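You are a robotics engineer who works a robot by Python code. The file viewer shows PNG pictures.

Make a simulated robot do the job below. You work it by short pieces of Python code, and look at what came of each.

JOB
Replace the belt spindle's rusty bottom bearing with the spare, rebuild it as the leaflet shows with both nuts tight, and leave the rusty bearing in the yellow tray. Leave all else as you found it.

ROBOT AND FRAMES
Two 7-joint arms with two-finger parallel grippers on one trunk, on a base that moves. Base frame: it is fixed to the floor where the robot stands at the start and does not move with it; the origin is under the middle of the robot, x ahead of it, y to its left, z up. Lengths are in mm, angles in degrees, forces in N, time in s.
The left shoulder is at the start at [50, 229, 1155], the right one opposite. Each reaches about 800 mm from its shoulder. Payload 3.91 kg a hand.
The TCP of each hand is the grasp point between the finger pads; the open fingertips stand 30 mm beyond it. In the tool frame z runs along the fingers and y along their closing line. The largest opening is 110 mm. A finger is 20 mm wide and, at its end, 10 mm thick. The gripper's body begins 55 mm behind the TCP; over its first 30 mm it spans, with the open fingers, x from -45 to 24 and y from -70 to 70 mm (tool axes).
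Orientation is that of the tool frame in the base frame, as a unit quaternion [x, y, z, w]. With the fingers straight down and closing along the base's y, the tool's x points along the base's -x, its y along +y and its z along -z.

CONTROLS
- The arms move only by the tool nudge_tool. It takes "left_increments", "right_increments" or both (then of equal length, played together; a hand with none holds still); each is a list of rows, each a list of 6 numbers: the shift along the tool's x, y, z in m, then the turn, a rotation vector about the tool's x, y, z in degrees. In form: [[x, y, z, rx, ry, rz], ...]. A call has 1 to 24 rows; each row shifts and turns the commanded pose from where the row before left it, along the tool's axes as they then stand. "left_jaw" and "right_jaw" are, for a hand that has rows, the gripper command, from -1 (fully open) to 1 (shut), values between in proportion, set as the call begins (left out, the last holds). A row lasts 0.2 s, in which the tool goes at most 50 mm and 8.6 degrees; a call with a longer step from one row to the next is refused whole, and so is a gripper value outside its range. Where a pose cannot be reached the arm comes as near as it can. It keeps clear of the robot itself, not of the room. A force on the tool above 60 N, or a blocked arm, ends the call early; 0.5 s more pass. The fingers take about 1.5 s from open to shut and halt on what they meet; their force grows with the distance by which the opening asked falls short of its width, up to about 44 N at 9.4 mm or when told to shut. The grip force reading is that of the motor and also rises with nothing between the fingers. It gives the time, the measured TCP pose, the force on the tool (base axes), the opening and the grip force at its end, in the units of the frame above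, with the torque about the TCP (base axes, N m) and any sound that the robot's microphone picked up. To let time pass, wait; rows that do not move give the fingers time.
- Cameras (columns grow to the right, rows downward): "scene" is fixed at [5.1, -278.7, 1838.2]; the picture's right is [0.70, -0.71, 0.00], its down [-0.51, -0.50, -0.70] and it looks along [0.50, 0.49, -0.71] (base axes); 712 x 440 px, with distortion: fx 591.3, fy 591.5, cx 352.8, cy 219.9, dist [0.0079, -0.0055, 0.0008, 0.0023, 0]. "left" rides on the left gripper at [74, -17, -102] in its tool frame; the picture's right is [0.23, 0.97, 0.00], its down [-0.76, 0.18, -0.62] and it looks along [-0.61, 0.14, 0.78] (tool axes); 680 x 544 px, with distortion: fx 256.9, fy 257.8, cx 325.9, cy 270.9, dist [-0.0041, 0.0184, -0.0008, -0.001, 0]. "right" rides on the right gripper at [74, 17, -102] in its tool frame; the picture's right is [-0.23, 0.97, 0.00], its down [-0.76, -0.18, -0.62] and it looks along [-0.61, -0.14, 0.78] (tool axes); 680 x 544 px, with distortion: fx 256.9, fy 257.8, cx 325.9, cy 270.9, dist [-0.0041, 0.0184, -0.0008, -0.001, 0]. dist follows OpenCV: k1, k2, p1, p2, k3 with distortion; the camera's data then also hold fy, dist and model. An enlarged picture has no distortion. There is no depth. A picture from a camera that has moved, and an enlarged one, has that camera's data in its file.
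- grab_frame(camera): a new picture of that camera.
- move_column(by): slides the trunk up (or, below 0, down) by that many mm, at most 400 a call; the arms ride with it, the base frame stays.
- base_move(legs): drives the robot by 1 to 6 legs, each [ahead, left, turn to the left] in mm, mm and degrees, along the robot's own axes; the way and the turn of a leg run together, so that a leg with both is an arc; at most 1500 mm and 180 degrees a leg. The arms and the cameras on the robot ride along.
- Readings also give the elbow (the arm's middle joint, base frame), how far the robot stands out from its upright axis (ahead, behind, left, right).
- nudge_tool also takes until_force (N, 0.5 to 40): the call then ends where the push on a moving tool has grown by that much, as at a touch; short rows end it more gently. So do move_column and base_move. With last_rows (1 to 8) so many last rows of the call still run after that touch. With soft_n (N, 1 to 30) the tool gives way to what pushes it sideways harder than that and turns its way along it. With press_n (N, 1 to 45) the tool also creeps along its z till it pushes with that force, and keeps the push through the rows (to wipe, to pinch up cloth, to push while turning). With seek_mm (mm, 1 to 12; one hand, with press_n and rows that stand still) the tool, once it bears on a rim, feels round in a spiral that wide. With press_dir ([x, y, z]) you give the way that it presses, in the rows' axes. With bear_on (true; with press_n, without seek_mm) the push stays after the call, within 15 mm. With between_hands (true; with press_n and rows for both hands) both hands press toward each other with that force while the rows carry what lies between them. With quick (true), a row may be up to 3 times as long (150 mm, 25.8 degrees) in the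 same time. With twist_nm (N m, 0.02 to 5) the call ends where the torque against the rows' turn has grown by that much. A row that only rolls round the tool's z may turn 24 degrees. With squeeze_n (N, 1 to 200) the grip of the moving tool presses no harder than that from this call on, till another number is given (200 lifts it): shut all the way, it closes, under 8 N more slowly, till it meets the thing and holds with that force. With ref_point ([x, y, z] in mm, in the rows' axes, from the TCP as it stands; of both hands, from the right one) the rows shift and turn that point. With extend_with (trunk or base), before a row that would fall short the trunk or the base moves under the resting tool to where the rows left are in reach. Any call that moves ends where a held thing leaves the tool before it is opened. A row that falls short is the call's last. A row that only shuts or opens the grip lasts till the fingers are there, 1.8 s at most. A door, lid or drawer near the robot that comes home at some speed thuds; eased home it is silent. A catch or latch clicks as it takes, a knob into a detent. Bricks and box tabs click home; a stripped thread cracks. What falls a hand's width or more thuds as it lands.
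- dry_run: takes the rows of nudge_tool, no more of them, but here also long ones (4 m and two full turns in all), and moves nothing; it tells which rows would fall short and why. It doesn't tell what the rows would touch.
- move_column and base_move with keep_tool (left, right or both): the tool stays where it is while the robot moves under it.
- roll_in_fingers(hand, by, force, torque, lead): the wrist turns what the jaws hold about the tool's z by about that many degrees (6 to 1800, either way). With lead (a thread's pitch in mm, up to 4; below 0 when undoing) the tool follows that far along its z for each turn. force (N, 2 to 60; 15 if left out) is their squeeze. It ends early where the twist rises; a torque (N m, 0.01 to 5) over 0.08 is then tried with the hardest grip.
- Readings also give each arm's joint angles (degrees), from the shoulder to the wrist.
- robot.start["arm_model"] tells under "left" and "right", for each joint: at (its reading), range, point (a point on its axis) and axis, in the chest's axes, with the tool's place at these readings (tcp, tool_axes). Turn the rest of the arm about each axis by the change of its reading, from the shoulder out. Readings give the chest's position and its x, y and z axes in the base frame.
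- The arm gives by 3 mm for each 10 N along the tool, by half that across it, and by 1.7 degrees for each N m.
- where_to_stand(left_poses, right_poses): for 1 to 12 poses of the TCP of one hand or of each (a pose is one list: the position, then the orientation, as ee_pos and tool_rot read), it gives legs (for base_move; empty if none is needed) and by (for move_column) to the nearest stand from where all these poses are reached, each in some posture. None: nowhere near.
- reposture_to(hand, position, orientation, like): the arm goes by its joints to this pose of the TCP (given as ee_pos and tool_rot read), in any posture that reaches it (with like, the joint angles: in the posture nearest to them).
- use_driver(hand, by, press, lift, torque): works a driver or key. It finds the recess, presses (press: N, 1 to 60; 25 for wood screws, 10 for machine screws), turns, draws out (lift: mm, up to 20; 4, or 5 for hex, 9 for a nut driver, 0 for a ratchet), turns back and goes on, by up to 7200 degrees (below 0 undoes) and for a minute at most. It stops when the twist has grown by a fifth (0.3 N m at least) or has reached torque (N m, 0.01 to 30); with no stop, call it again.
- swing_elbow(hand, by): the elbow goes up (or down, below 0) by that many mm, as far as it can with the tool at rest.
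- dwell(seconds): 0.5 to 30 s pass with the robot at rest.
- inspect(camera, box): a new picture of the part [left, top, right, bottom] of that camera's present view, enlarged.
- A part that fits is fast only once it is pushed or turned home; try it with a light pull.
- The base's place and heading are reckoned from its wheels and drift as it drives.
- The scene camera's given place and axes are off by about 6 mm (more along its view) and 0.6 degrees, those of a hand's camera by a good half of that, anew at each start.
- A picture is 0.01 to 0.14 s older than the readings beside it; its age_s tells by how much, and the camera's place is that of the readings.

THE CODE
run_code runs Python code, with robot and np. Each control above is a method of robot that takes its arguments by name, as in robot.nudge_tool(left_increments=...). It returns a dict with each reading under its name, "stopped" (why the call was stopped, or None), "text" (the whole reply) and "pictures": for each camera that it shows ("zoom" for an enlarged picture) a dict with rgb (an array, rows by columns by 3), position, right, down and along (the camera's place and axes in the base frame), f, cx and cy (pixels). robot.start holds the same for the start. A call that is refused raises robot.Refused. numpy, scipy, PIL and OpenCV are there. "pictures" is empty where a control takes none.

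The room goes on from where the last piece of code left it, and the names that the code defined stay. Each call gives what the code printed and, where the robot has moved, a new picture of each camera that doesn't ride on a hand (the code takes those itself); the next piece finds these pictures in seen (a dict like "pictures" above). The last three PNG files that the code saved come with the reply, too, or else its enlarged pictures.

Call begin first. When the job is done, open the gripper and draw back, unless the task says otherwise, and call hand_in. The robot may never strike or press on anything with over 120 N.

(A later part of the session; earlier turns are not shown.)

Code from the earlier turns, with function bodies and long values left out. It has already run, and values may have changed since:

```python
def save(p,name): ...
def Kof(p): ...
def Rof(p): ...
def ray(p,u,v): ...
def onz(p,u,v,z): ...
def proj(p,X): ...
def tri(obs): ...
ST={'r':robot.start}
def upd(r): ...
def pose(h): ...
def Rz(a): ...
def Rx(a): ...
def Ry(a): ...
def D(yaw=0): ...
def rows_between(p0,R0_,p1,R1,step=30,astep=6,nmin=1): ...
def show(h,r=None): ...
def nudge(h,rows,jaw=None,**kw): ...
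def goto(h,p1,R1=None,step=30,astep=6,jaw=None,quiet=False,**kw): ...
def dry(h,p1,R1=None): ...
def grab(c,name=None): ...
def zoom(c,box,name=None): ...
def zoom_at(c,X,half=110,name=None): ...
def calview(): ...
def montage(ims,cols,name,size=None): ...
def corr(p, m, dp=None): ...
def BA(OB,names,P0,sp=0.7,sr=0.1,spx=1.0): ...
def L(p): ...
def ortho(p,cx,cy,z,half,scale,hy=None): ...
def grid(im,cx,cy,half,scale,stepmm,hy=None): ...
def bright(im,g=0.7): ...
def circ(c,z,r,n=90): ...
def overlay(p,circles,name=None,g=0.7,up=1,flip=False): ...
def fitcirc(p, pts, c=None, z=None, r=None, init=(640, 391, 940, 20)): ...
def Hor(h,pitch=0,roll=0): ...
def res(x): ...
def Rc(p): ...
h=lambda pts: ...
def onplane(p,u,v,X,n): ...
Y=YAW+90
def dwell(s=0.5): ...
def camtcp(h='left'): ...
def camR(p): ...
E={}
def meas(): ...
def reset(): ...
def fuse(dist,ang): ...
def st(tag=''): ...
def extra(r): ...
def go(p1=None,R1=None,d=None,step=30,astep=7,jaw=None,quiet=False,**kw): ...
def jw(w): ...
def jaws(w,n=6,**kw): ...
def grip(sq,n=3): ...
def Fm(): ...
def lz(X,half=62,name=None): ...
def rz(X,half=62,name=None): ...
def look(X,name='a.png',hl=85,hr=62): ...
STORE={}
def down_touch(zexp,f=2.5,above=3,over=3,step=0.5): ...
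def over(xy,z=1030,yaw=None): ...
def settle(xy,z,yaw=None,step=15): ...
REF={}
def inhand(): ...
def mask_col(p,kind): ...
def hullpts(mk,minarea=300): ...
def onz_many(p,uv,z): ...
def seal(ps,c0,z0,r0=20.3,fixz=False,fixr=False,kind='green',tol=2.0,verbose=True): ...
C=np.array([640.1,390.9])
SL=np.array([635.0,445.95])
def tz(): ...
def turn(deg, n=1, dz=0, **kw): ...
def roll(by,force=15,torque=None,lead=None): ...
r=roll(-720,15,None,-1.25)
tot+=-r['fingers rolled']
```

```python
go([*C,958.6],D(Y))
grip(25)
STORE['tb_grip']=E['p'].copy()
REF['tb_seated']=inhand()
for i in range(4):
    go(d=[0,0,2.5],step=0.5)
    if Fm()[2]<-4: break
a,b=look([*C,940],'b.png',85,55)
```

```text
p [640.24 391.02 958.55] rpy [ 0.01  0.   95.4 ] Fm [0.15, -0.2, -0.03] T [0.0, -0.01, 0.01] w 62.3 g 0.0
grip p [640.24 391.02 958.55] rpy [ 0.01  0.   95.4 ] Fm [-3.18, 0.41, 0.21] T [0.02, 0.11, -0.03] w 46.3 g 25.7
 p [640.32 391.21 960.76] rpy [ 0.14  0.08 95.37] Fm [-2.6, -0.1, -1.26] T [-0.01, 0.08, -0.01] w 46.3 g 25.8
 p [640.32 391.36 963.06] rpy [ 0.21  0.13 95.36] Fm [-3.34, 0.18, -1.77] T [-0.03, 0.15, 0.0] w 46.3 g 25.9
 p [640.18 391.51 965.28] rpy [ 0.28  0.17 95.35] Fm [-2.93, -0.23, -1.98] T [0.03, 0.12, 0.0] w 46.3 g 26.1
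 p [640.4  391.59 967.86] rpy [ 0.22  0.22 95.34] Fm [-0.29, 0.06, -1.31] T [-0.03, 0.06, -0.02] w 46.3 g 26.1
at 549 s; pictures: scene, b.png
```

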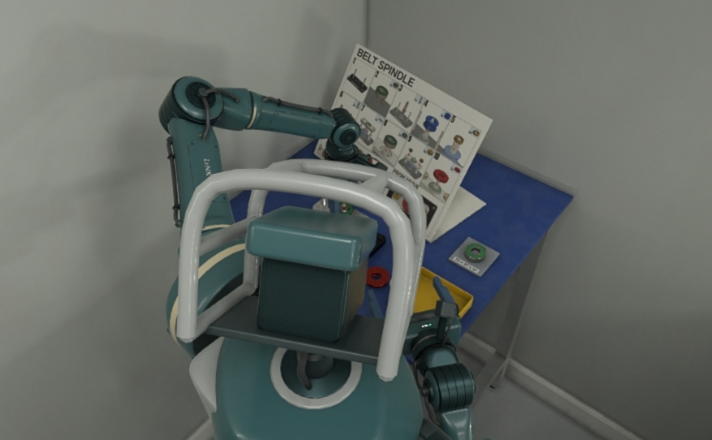

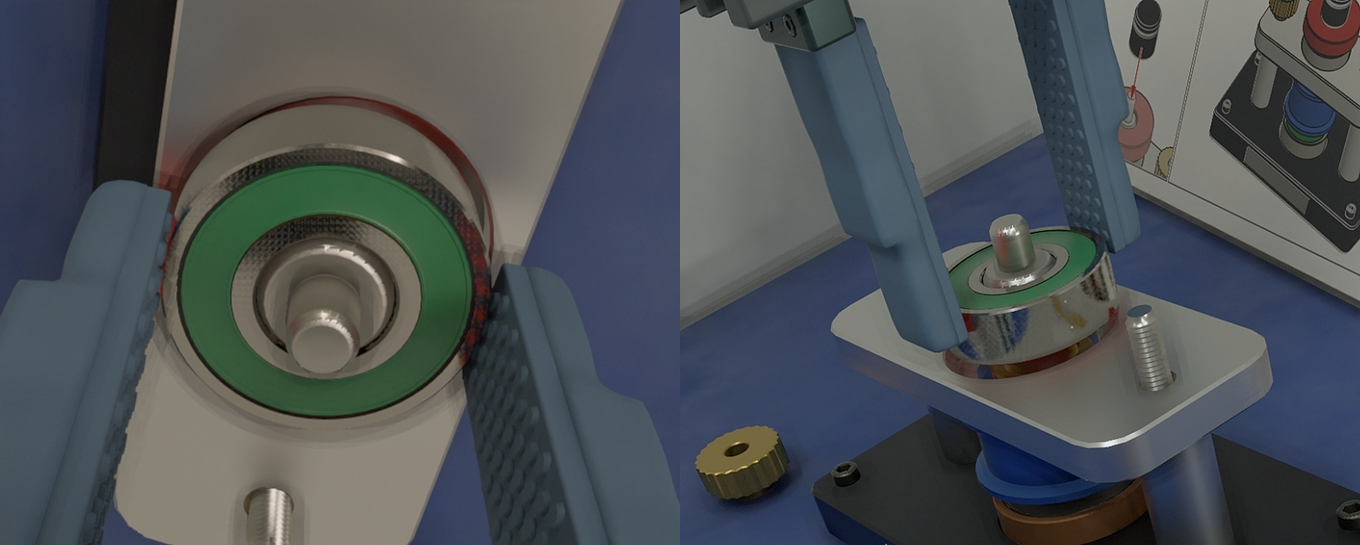

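```python
go(d=[-0.3,-0.4,7],step=0.7)
go(d=[0,0,9],step=0.7)
go(d=[0,0,16],step=2)
REF['tb_hand']=inhand()
a,b=look([*C,935],'a.png',85,55)
over((545,590),1025)
settle((545,590),912)
print(ST['r']['stands out'],ST['r']['left_elbow'])
down_touch(898,above=4,over=4)
STORE['tb']=E['p'].copy()
jaws(62); go(d=[0,0,22],step=10)
a,b=look([545,590,868],'b.png',85,57)
```

```text
p [640.26 391.24 974.91] rpy [ 0.17  0.23 95.32] Fm [-0.9, -0.09, -1.64] T [-0.02, 0.03, -0.04] w 46.3 g 25.7
 p [640.34 391.34 983.75] rpy [ 0.12  0.24 95.33] Fm [-0.05, 0.16, -1.23] T [-0.02, -0.01, 0.02] w 46.3 g 25.7
 p [640.5  391.47 999.95] rpy [ 0.1   0.27 95.31] Fm [0.16, 0.25, -1.1] T [-0.02, -0.01, 0.03] w 46.3 g 25.7
 p [544.93 590.02 912.18] rpy [-0.04 -0.12 95.35] Fm [-0.07, 0.12, -0.86] T [0.0, -0.02, -0.02] w 46.3 g 25.9
[411.0, 295.0, 638.0, 323.0] [255.8, 537.1, 1180.7]
  (pose off by [0.46 0.01 2.48] )
   >> stopped in row 13 (left hand): the force on the tool changed by as much as was asked; the commanded pose now lies on the row's line, as far along as the tool got ["stopped in row 13 (left hand): the force on the tool changed by as much as was asked; the commanded pose now lies on the row's line, as far along as the tool got"]
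 p [544.02 589.63 897.9 ] rpy [-0.05 -0.26 95.4 ] Fm [0.24, -0.06, 0.08] T [-0.04, 0.0, -0.01] w 46.3 g 26.7
jaws p [544.02 589.63 897.9 ] rpy [-0.05 -0.26 95.4 ] Fm [-0.05, 0.14, -0.02] T [0.03, 0.01, 0.01] w 62.3 g 0.0
 p [544.28 590.23 919.9 ] rpy [-0.09 -0.3  95.31] Fm [-0.08, 0.03, -0.02] T [0.01, 0.02, -0.02] w 62.3 g 0.1
at 573 s; pictures: scene, a.png, b.png
```

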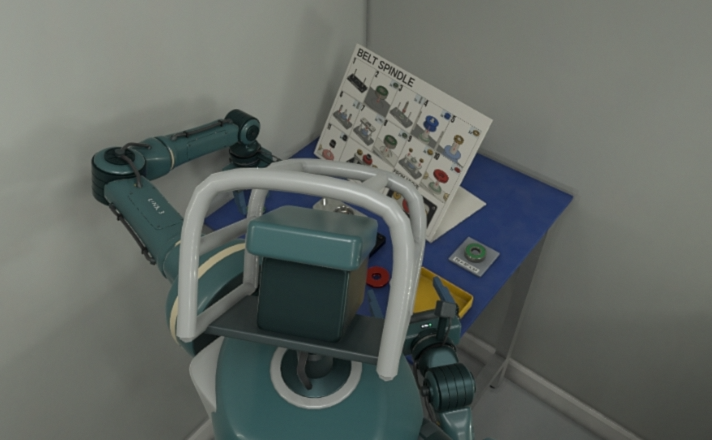

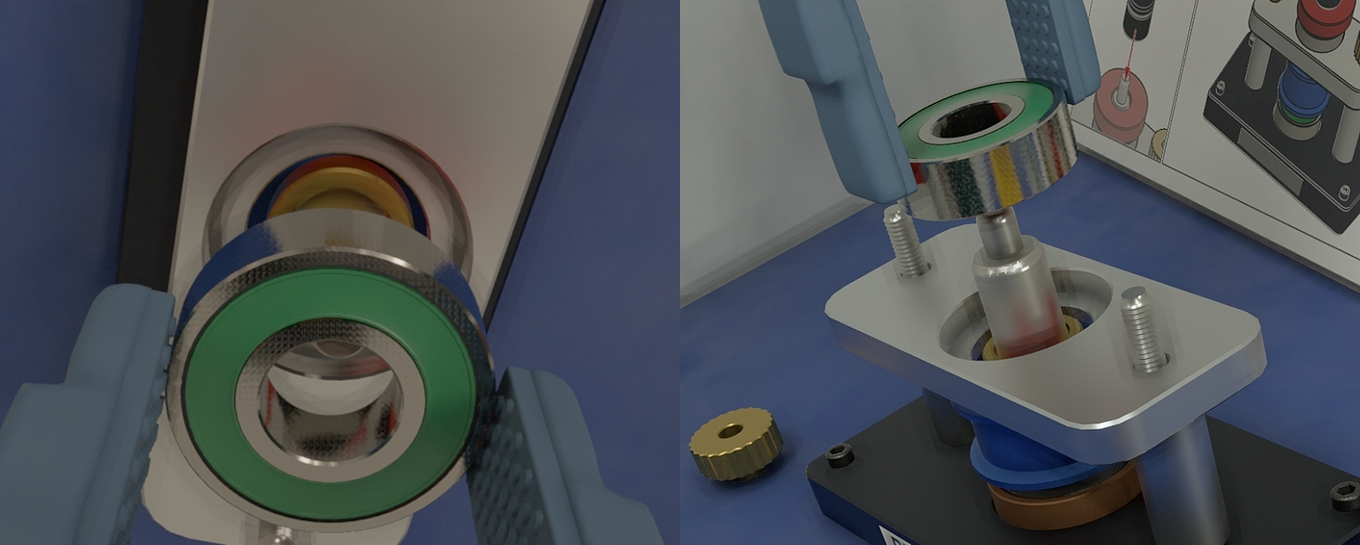

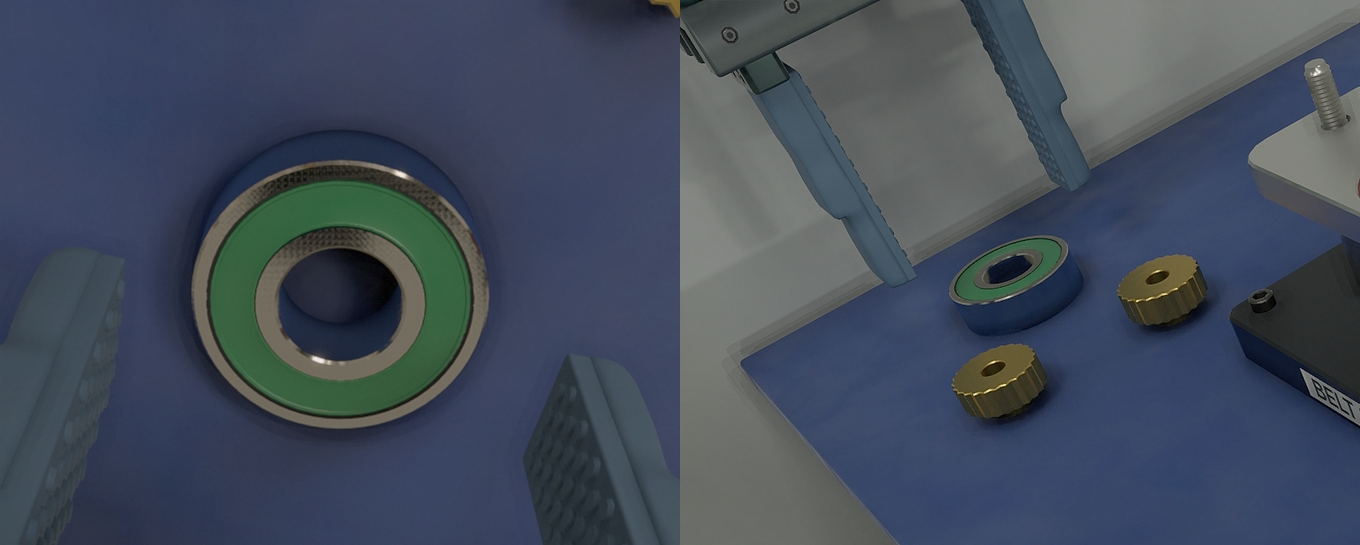

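```python
seal([a],(544,590),874,fixz=True)
over(C,1020); jaws(76); settle(C,985)
a,b=look([*C,930],'a.png',110,55); REF['plate_on']=(a,b)
settle(C,948.2,step=8)
grip(35)
STORE['plate_grip']=E['p'].copy(); print(E['R'].as_quat())
for i in range(3):
    go(d=[0,0,3],step=0.6)
    if Fm()[2]<-6: break
a,b=look([*C,935],'b.png',110,55)
```

```text
seal [544.75 590.89 874.    20.8 ] [709] 0.07
jaws p [ 639.94  389.49 1022.81] rpy [ 0.08  0.27 95.28] Fm [0.04, -0.07, -0.04] T [0.03, 0.0, 0.0] w 76.1 g 0.0
 p [640.01 390.99 984.14] rpy [-0.08 -0.02 95.3 ] Fm [-0.1, -0.1, 0.16] T [0.01, 0.0, -0.04] w 76.1 g 0.0
 p [640.37 390.95 948.03] rpy [ 0.03 -0.17 95.3 ] Fm [0.12, 0.06, -0.23] T [0.02, 0.03, -0.01] w 76.1 g 0.0
grip p [640.37 390.95 948.03] rpy [ 0.03 -0.17 95.3 ] Fm [-0.05, -0.33, -0.05] T [0.01, 0.0, 0.04] w 57.6 g 35.0
[-0.74  0.67  0.    0.  ]
 p [640.04 391.1  950.78] rpy [ 0.14 -0.24 95.31] Fm [-2.78, -0.77, -2.63] T [0.0, 0.08, -0.03] w 57.6 g 35.1
  (pose off by [-0.61  0.6  -2.33] )
 p [639.44 391.7  951.48] rpy [ 0.22 -0.29 95.29] Fm [-2.66, -0.86, -3.02] T [-0.02, 0.09, 0.01] w 57.6 g 35.1
 p [639.61 391.2  954.92] rpy [ 0.2  -0.2  95.29] Fm [-0.89, -1.01, -1.95] T [0.01, 0.04, 0.01] w 57.6 g 35.0
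at 591 s; pictures: scene, a.png, b.png
```

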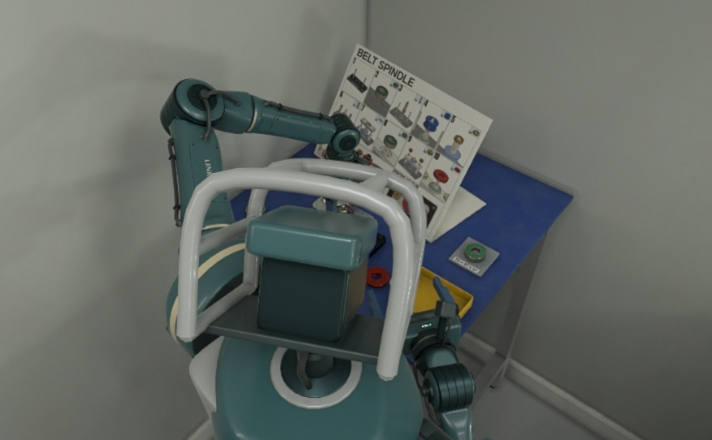

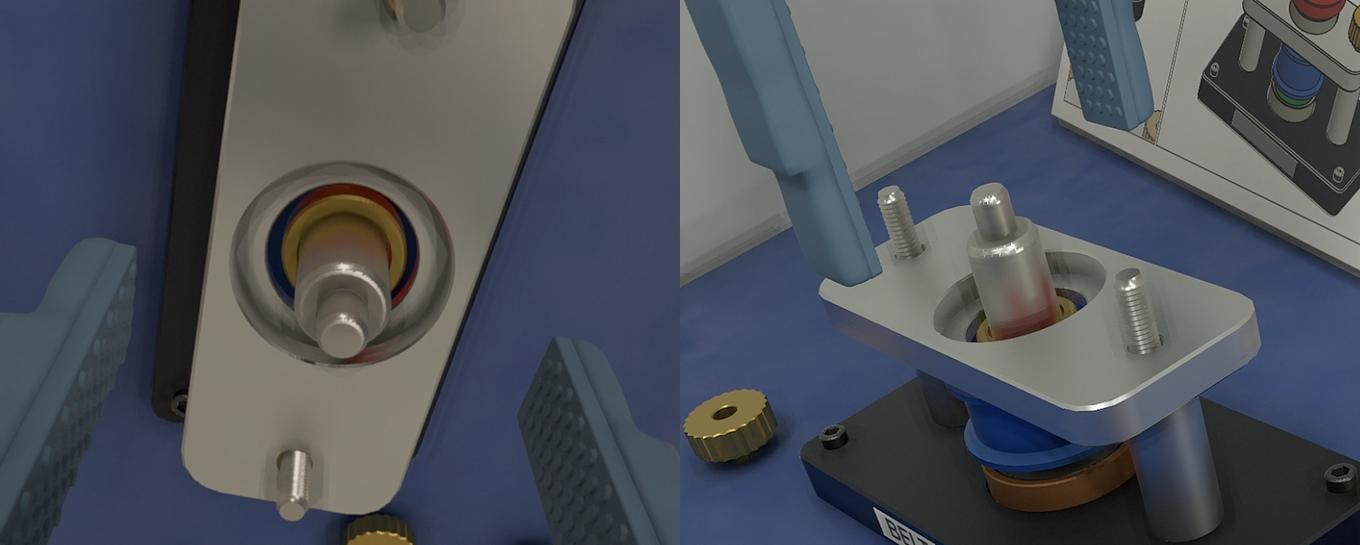

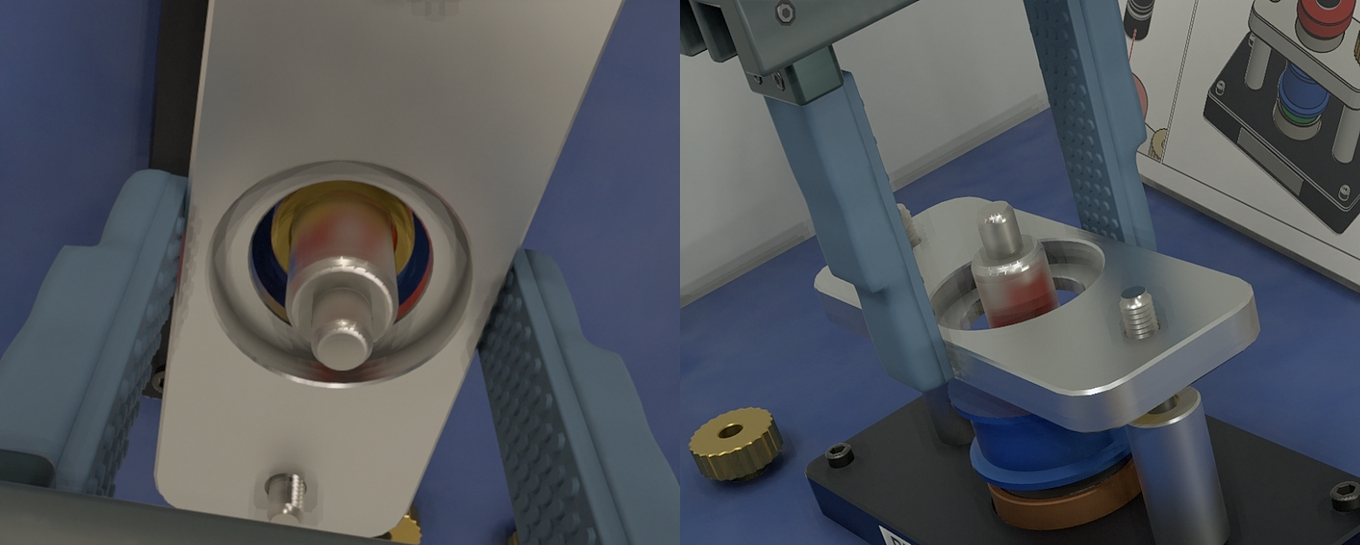

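```python
go(d=[-0.1,-0.2,8],step=0.7,until_force=8)
go(d=[0,0,14],step=0.7,until_force=8)
REF['plate_above']=(lz([*C,945],150),E['p'].copy(),E['R'])
go(d=[0,0,25],step=3)
REF['plate_hand']=grab('left')
a,b=look([*C,930],'a.png',150,70)
over((535,392),1015)
settle((535,392),905)
down_touch(891,above=4,over=4,f=4)
STORE['plate']=E['p'].copy(); STORE['plateR']=E['R']
jaws(76); go(d=[0,0,25],step=10)
a,b=look([535,392,868],'b.png',150,80)
```

```text
p [639.88 391.13 963.71] rpy [ 0.22 -0.1  95.3 ] Fm [-1.99, -2.28, -2.87] T [-0.08, 0.06, 0.01] w 57.6 g 34.8
 p [640.32 391.4  978.08] rpy [ 0.18 -0.09 95.3 ] Fm [-0.09, -0.1, -2.11] T [-0.03, 0.07, -0.02] w 57.6 g 34.3
 p [ 640.51  391.11 1003.57] rpy [ 0.13 -0.08 95.31] Fm [-0.12, -0.35, -2.34] T [0.01, 0.01, -0.02] w 57.6 g 34.3
 p [535.18 392.1  905.33] rpy [ 0.03  0.   95.32] Fm [0.37, 0.19, -1.84] T [-0.02, -0.01, 0.01] w 57.6 g 34.3
   >> stopped in row 13 (left hand): the force on the tool changed by as much as was asked; the commanded pose now lies on the row's line, as far along as the tool got ["stopped in row 13 (left hand): the force on the tool changed by as much as was asked; the commanded pose now lies on the row's line, as far along as the tool got"]
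 p [536.05 391.56 891.51] rpy [-0.11 -0.18 95.33] Fm [0.07, -0.13, 0.07] T [0.03, 0.02, -0.01] w 57.6 g 34.7
jaws p [536.05 391.56 891.51] rpy [-0.11 -0.18 95.33] Fm [-0.08, -0.14, -0.06] T [0.0, 0.02, -0.01] w 75.8 g 0.0
 p [535.65 391.54 916.39] rpy [-0.08 -0.15 95.28] Fm [0.42, -0.23, -0.02] T [-0.02, -0.03, 0.02] w 75.8 g 0.0
at 616 s; pictures: scene, a.png, b.png
```

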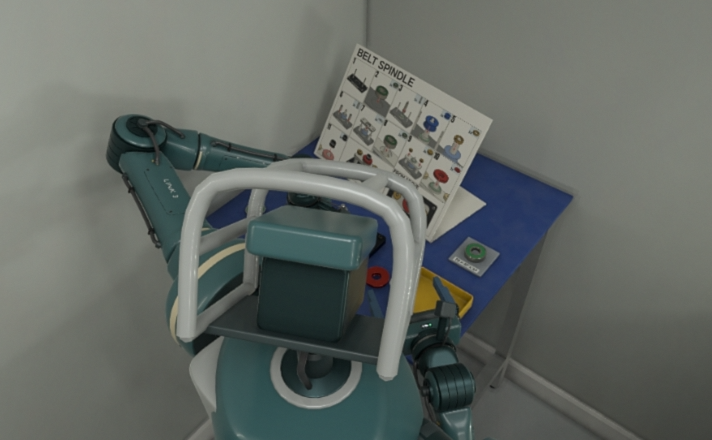

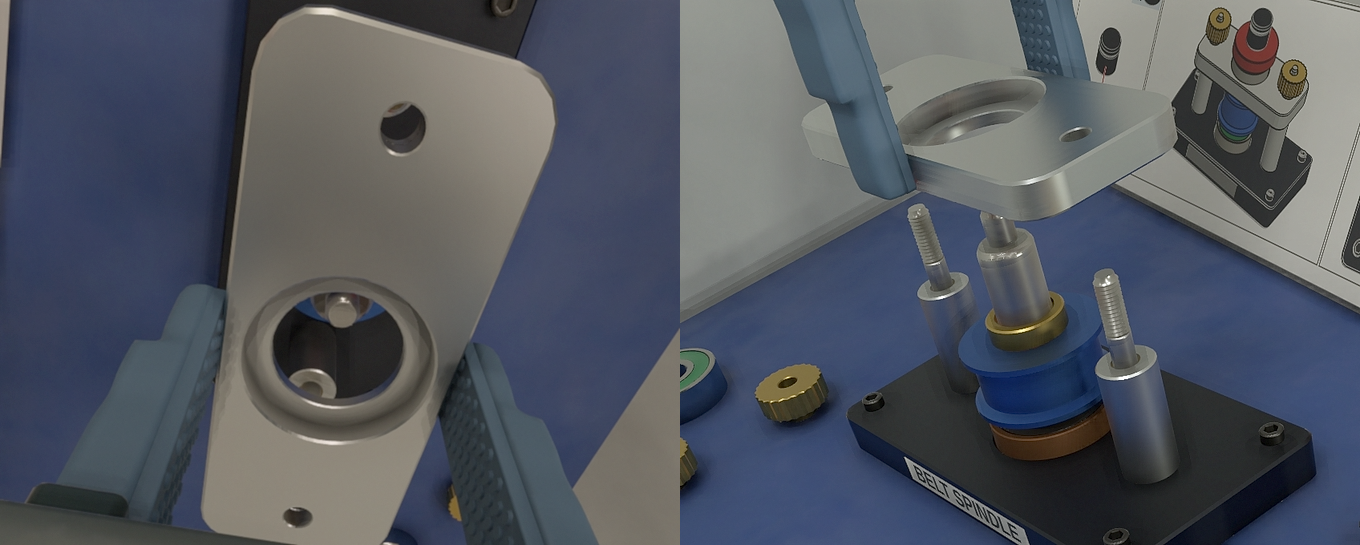

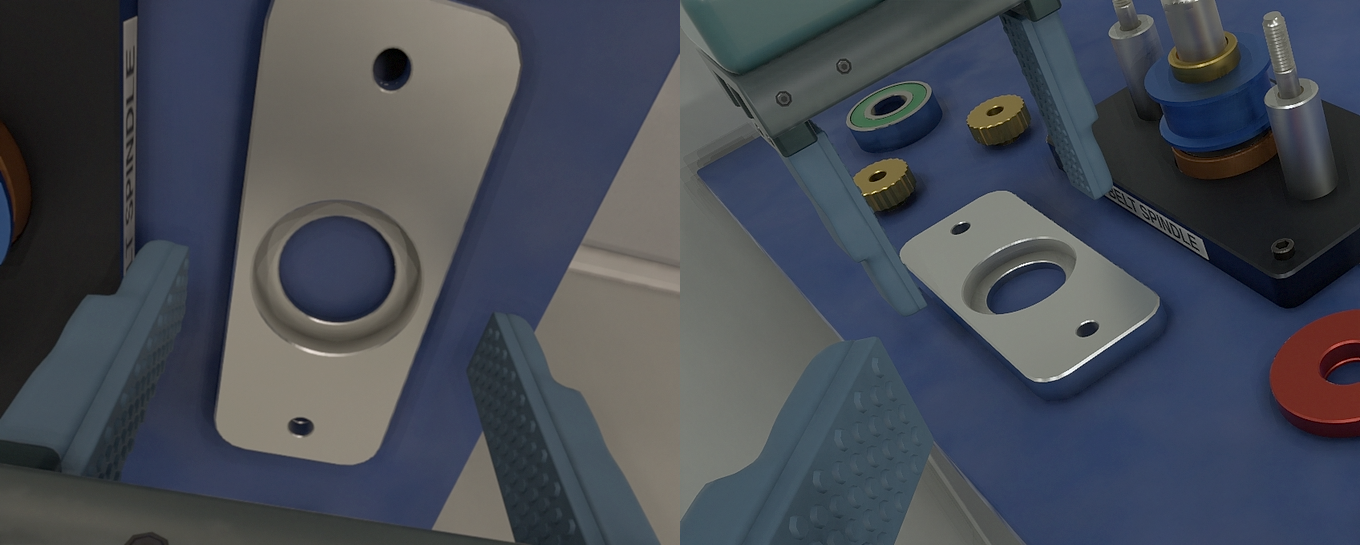

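```python
over(C,1020); jaws(36); settle(C,1000)
a,b=look([*C,915],'a.png',110,62); REF['shaft_on']=(a,b)
settle(C,954.0,step=8)
a,b=look([*C,915],'b.png',85,62)
grip(200)
STORE['shaft_grip']=E['p'].copy()
REF['shaft_seated']=inhand()
for i in range(3):
    go(d=[0,0,2.5],step=0.5)
    if Fm()[2]<-9: break
a,b=look([*C,915],'c.png',85,62)
```

```text
jaws p [ 639.94  389.81 1020.45] rpy [-0.07  0.03 95.32] Fm [-0.04, -0.11, 0.02] T [0.03, 0.0, 0.01] w 36.3 g 0.1
 p [640.02 390.99 999.64] rpy [-0.04  0.04 95.3 ] Fm [0.28, -0.29, 0.0] T [-0.01, 0.02, 0.04] w 36.3 g 0.1
 p [639.99 390.95 954.01] rpy [-0.03  0.04 95.34] Fm [-0.31, -0.23, 0.17] T [0.03, -0.03, -0.01] w 36.3 g 0.1
grip p [639.99 390.95 954.01] rpy [-0.03  0.04 95.34] Fm [-1.39, -0.1, 0.13] T [0.03, 0.04, -0.01] w 18.6 g 44.4
 p [639.89 390.88 956.38] rpy [ 0.03 -0.03 95.34] Fm [0.16, -0.03, 0.15] T [-0.01, -0.02, 0.01] w 18.6 g 44.3
 p [639.95 390.93 958.82] rpy [ 0.07 -0.1  95.34] Fm [-0.41, -0.47, -3.05] T [-0.05, -0.02, 0.0] w 18.6 g 44.5
 p [639.86 391.02 961.63] rpy [ 0.09 -0.11 95.34] Fm [0.04, -0.13, -3.07] T [0.01, -0.03, 0.01] w 18.6 g 44.5
at 635 s; pictures: scene, a.png, b.png, c.png
```

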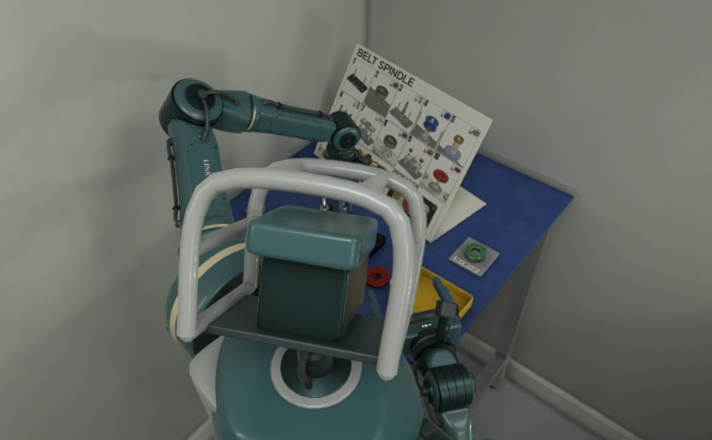

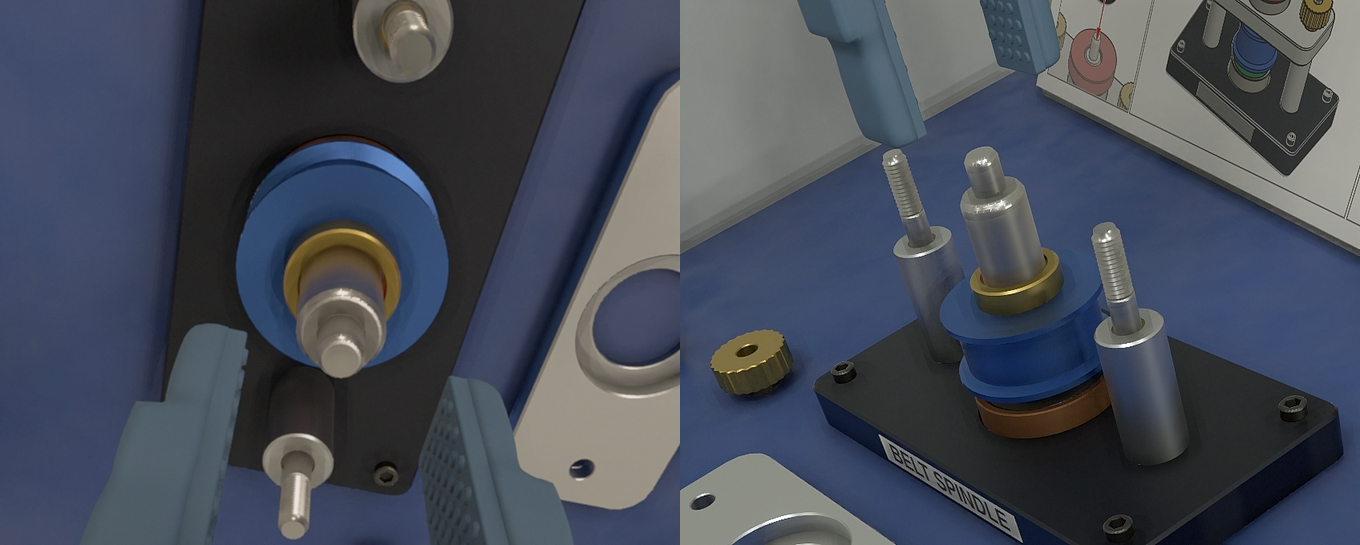

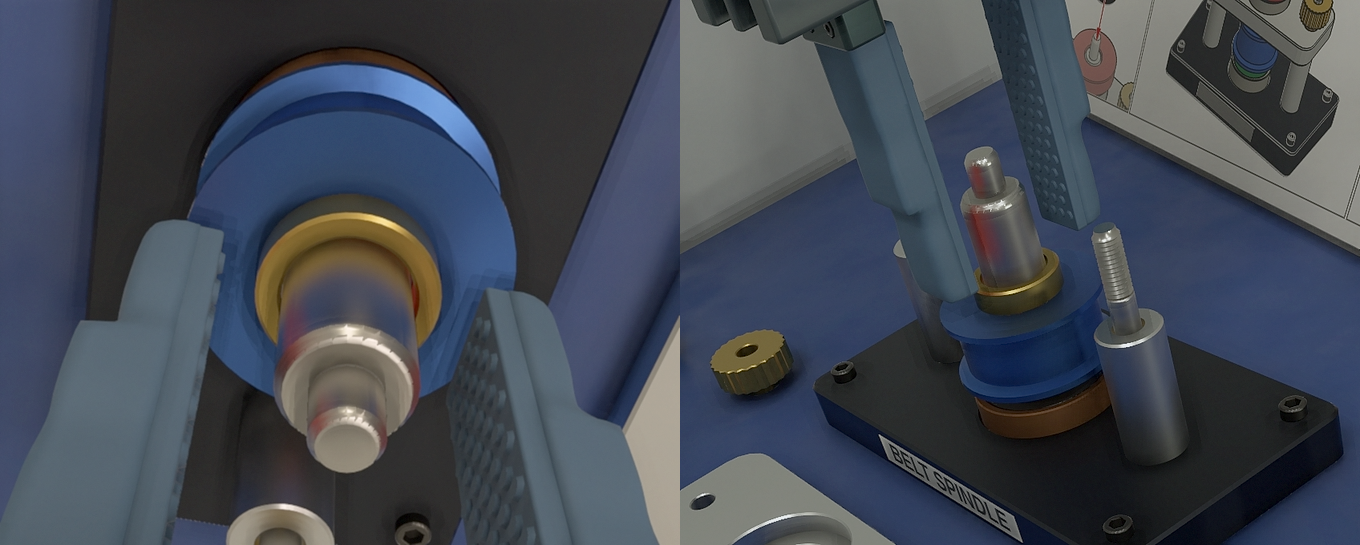

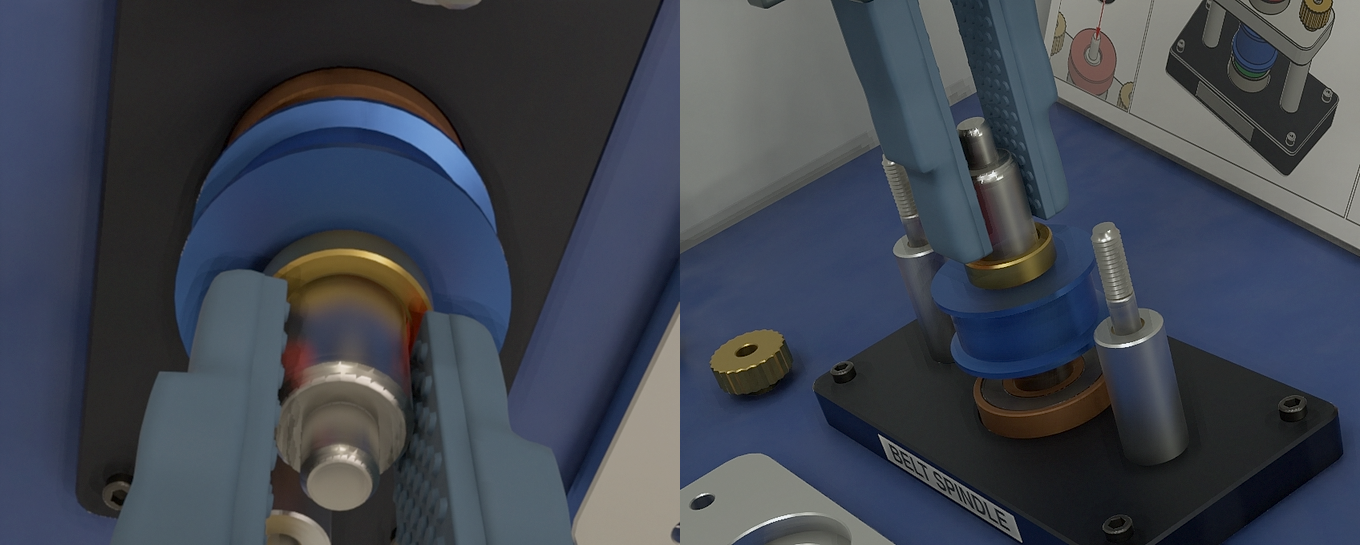

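```python
go(d=[0,0,10],step=0.7)
REF['shaft_just_out']=(rz([*C,900],55),E['p'].copy())
go(d=[0,0,30],step=3)
a,b=look([*C,915],'a.png',85,55)
go([*C,1065],step=10)
REF['shaft_hand']=inhand()
a,b=look([*C,1000],'b.png',85,55)
```

```text
p [639.83 391.33 971.51] rpy [ 0.08 -0.12 95.34] Fm [0.24, -0.28, -2.82] T [-0.02, 0.01, -0.01] w 18.6 g 43.6
 p [ 640.08  391.22 1001.59] rpy [ 0.09 -0.17 95.34] Fm [0.12, -0.33, -2.74] T [0.01, -0.05, -0.01] w 18.6 g 43.9
 p [ 640.02  391.15 1064.84] rpy [ 0.1  -0.21 95.35] Fm [0.01, 0.4, -2.84] T [0.02, 0.0, -0.01] w 18.6 g 44.4
at 644 s; pictures: scene, a.png, b.png
```

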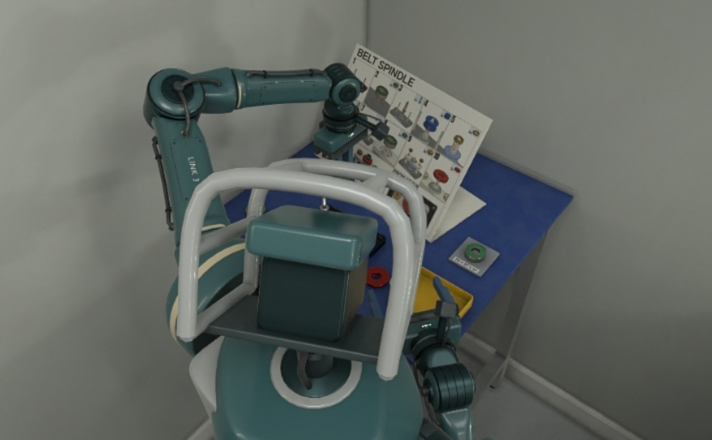

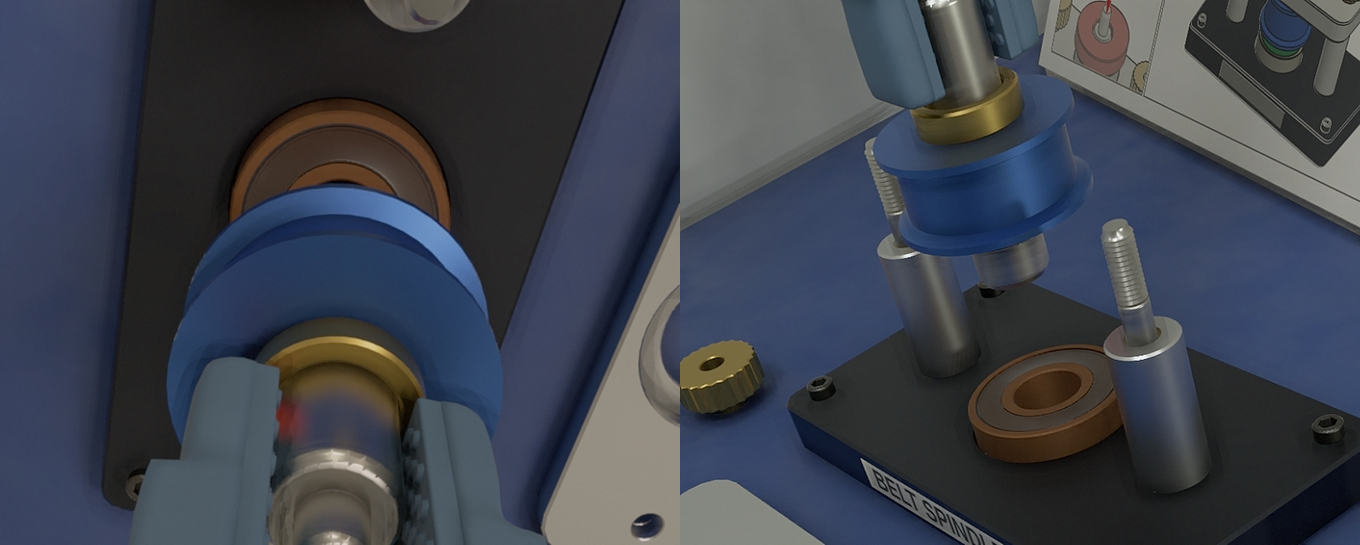

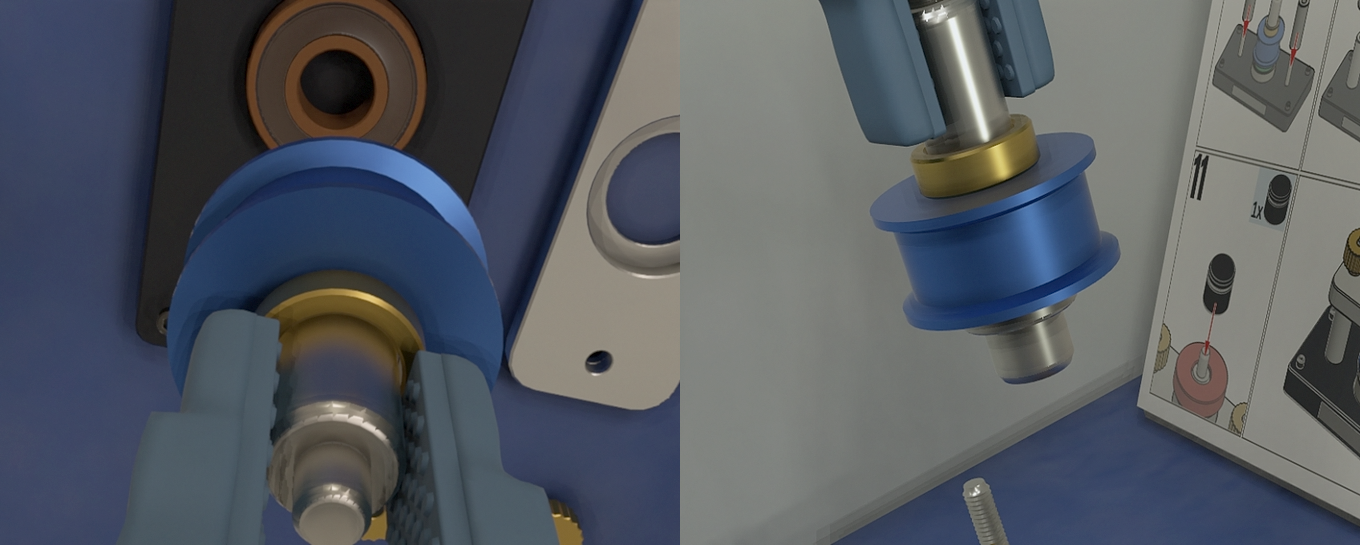

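```python
over((672,555),1065)
settle((672,555),958)
print(ST['r']['stands out'],ST['r']['left_elbow'])
down_touch(942.5,above=5,over=4,f=4)
STORE['shaft']=E['p'].copy()
a,b=look([672,555,900],'a.png',85,45)
jaws(24); dwell(1.5)
a,b=look([672,555,900],'b.png',85,45)
```

```text
p [672.53 554.68 957.8 ] rpy [-0.06  0.07 95.26] Fm [0.43, -0.05, -3.01] T [0.03, 0.03, -0.02] w 18.6 g 44.1
[539.0, 295.0, 604.0, 323.0] [395.3, 486.2, 1240.2]
   >> stopped in row 16 (left hand): the force on the tool changed by as much as was asked; the commanded pose now lies on the row's line, as far along as the tool got ["stopped in row 16 (left hand): the force on the tool changed by as much as was asked; the commanded pose now lies on the row's line, as far along as the tool got"]
 p [673.13 555.45 943.27] rpy [-0.13  0.17 95.29] Fm [0.44, 0.2, -2.62] T [-0.03, 0.0, 0.0] w 18.6 g 43.7
jaws p [673.13 555.45 943.27] rpy [-0.13  0.17 95.29] Fm [-0.12, 0.26, -0.48] T [0.01, -0.03, 0.02] w 24.4 g 0.0
at 658 s; pictures: scene, a.png, b.png
```

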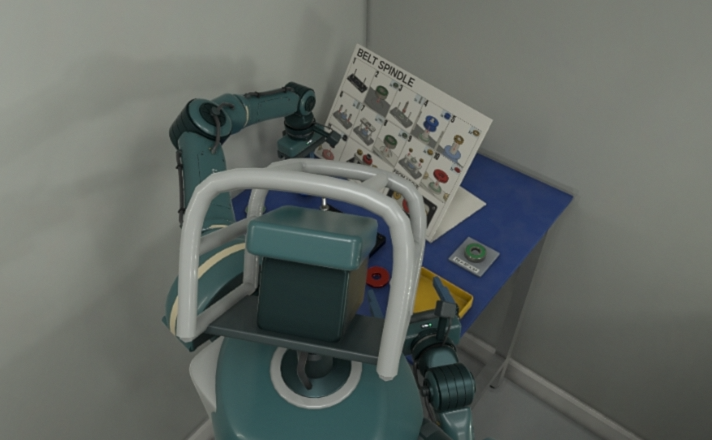

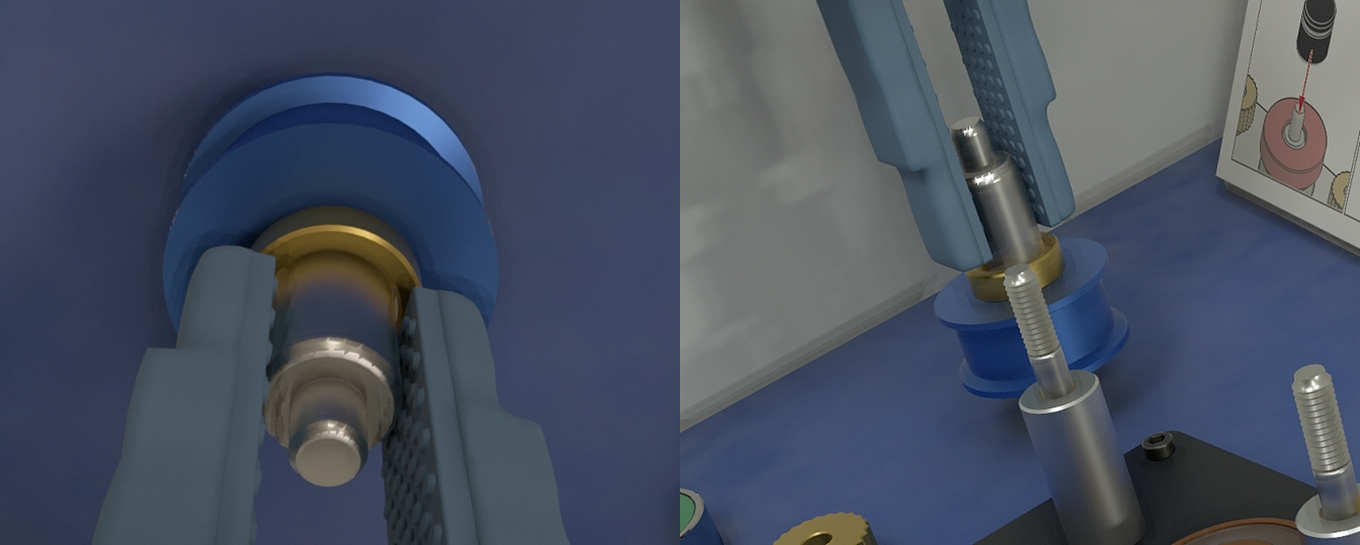

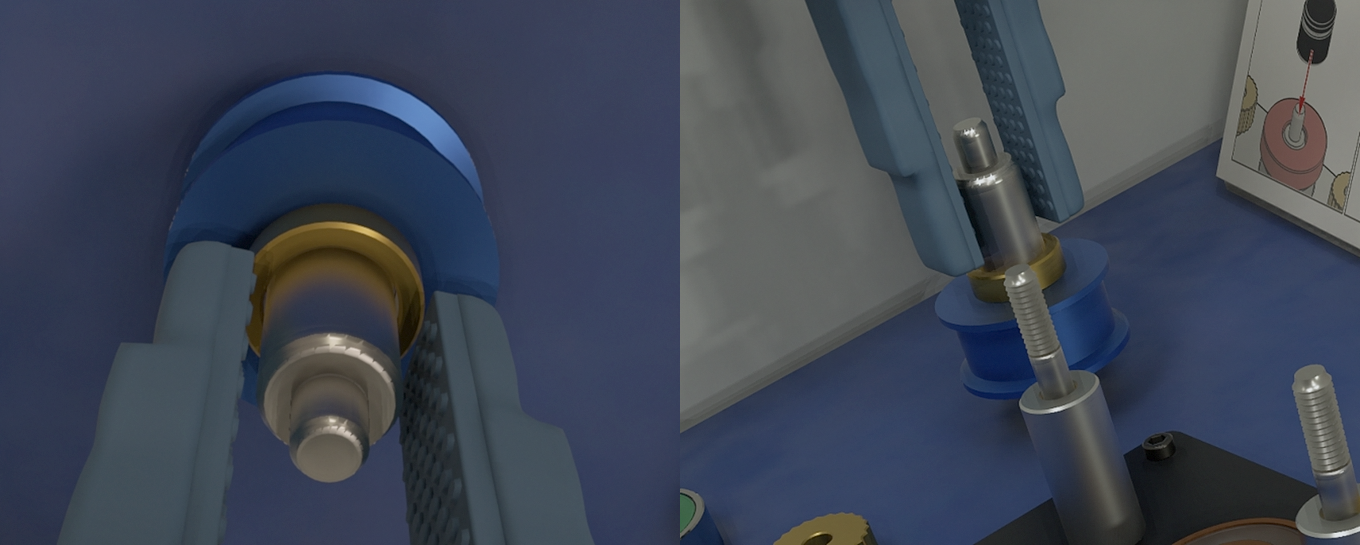

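```python
jaws(45); go(d=[0,0,50],step=10)
a,b=look([672,555,910],'a.png',85,45)
over(C,1030); jaws(62); settle(C,940)
a,b=look([*C,880],'b.png',85,50); REF['rusty']=(a,b)
settle(C,907.6,step=6)
a,b=look([*C,880],'c.png',85,50)
```

```text
jaws p [673.13 555.45 943.27] rpy [-0.13  0.17 95.29] Fm [-0.09, -0.13, 0.12] T [0.02, 0.0, 0.01] w 45.3 g 0.1
 p [672.43 555.09 993.62] rpy [-0.17  0.21 95.29] Fm [0.17, 0.06, -0.24] T [0.01, 0.0, 0.01] w 45.3 g 0.1
jaws p [ 640.07  392.52 1029.7 ] rpy [-0.08  0.19 95.27] Fm [0.21, -0.13, 0.08] T [0.02, -0.01, 0.02] w 62.3 g 0.2
 p [640.28 390.67 939.83] rpy [ 0.02  0.03 95.34] Fm [0.03, -0.31, 0.16] T [0.01, -0.01, -0.02] w 62.3 g 0.1
 p [640.01 390.6  907.33] rpy [ 0.03 -0.01 95.32] Fm [-0.23, -0.35, -0.02] T [0.02, -0.01, 0.0] w 62.3 g 0.1
at 673 s; pictures: scene, a.png, b.png, c.png
```

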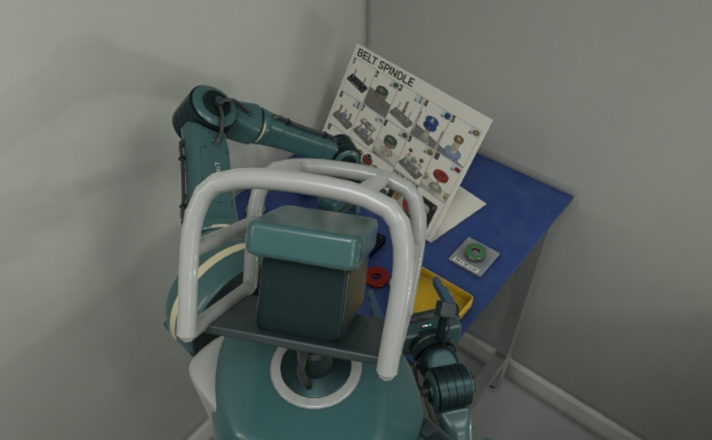

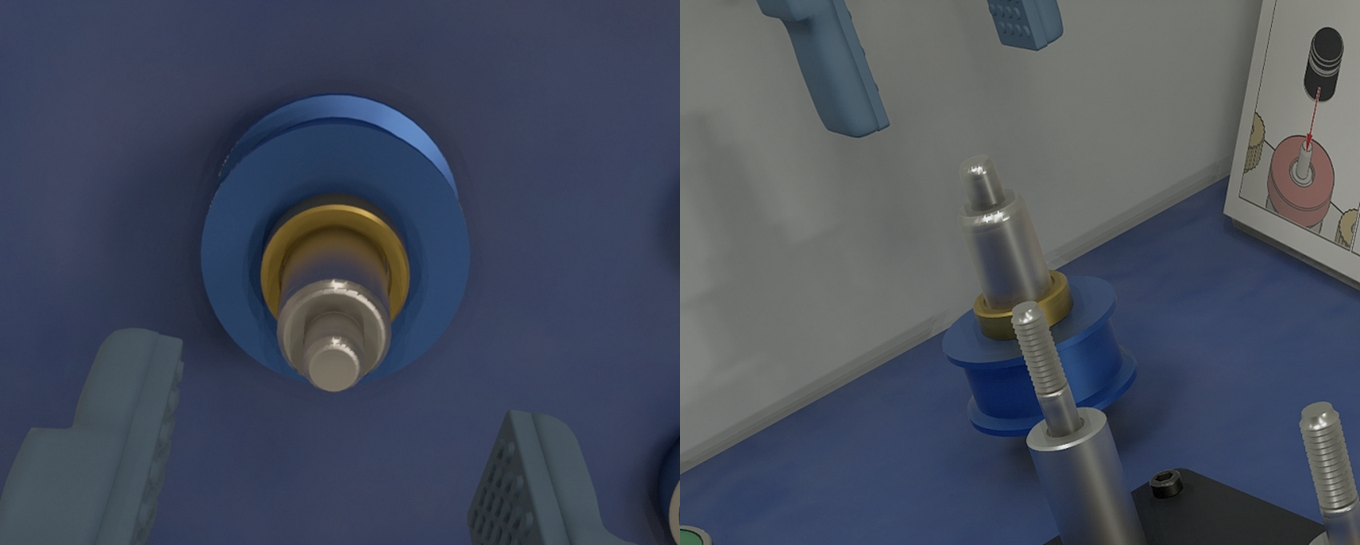

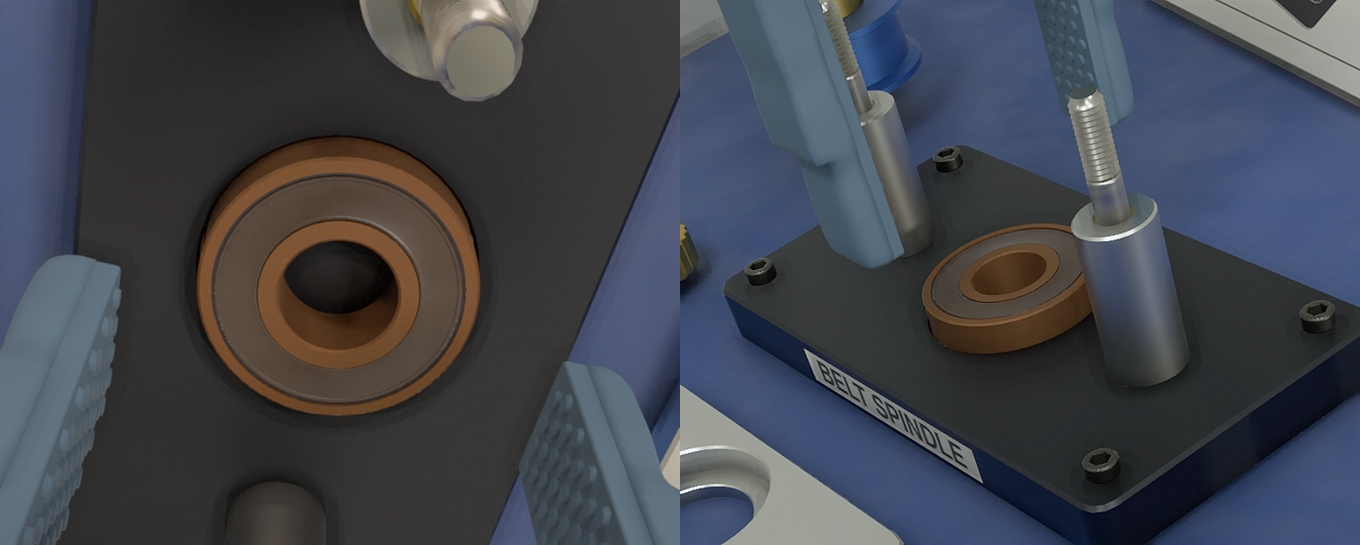

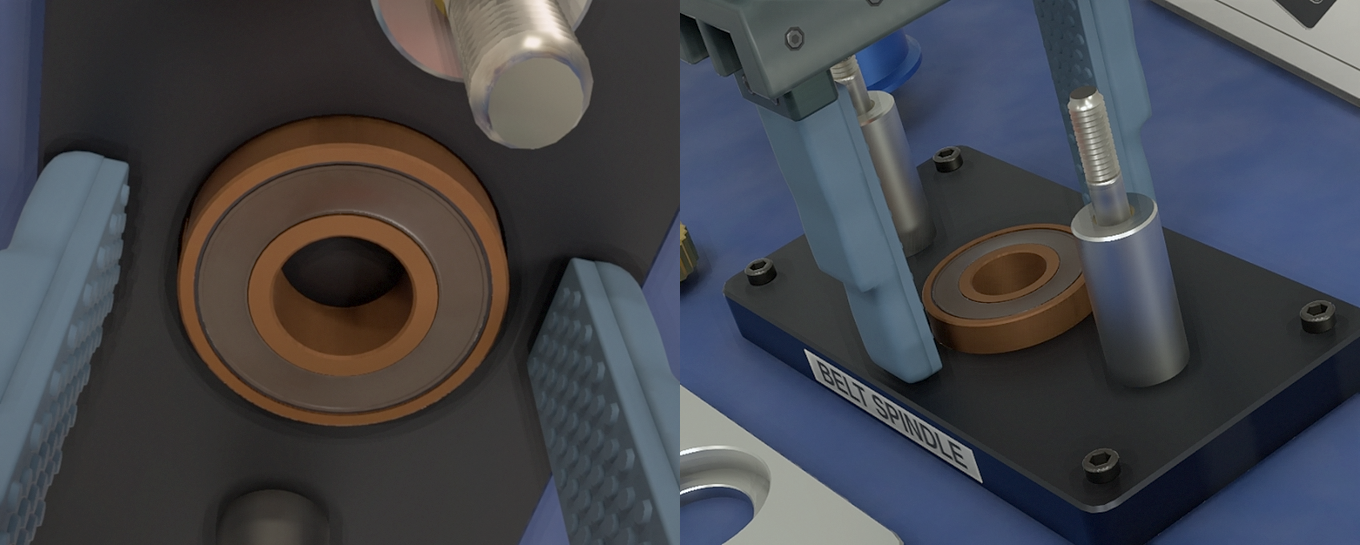

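```python
grip(30)
STORE['rusty_grip']=E['p'].copy()
REF['rusty_seated']=(inhand(),grab('left'))
for i in range(3):
    go(d=[0,0,2.5],step=0.5)
    if Fm()[2]<-8: break
a,b=look([*C,880],'c.png',85,50)
```

```text
grip p [640.01 390.6  907.33] rpy [ 0.03 -0.01 95.32] Fm [-0.23, 0.07, 0.15] T [0.01, -0.01, 0.03] w 46.3 g 26.3
 p [639.88 390.43 909.36] rpy [ 0.16 -0.01 95.35] Fm [-2.56, -0.99, -1.84] T [-0.09, 0.11, 0.01] w 46.3 g 25.3
 p [640.02 390.32 911.58] rpy [ 0.18 -0.04 95.34] Fm [-1.81, 1.17, -1.59] T [0.04, 0.09, 0.03] w 46.3 g 25.8
 p [639.97 390.02 913.85] rpy [ 0.13 -0.03 95.32] Fm [0.65, 0.37, -0.95] T [0.01, 0.02, -0.02] w 46.3 g 26.6
at 680 s; pictures: scene, c.png
```

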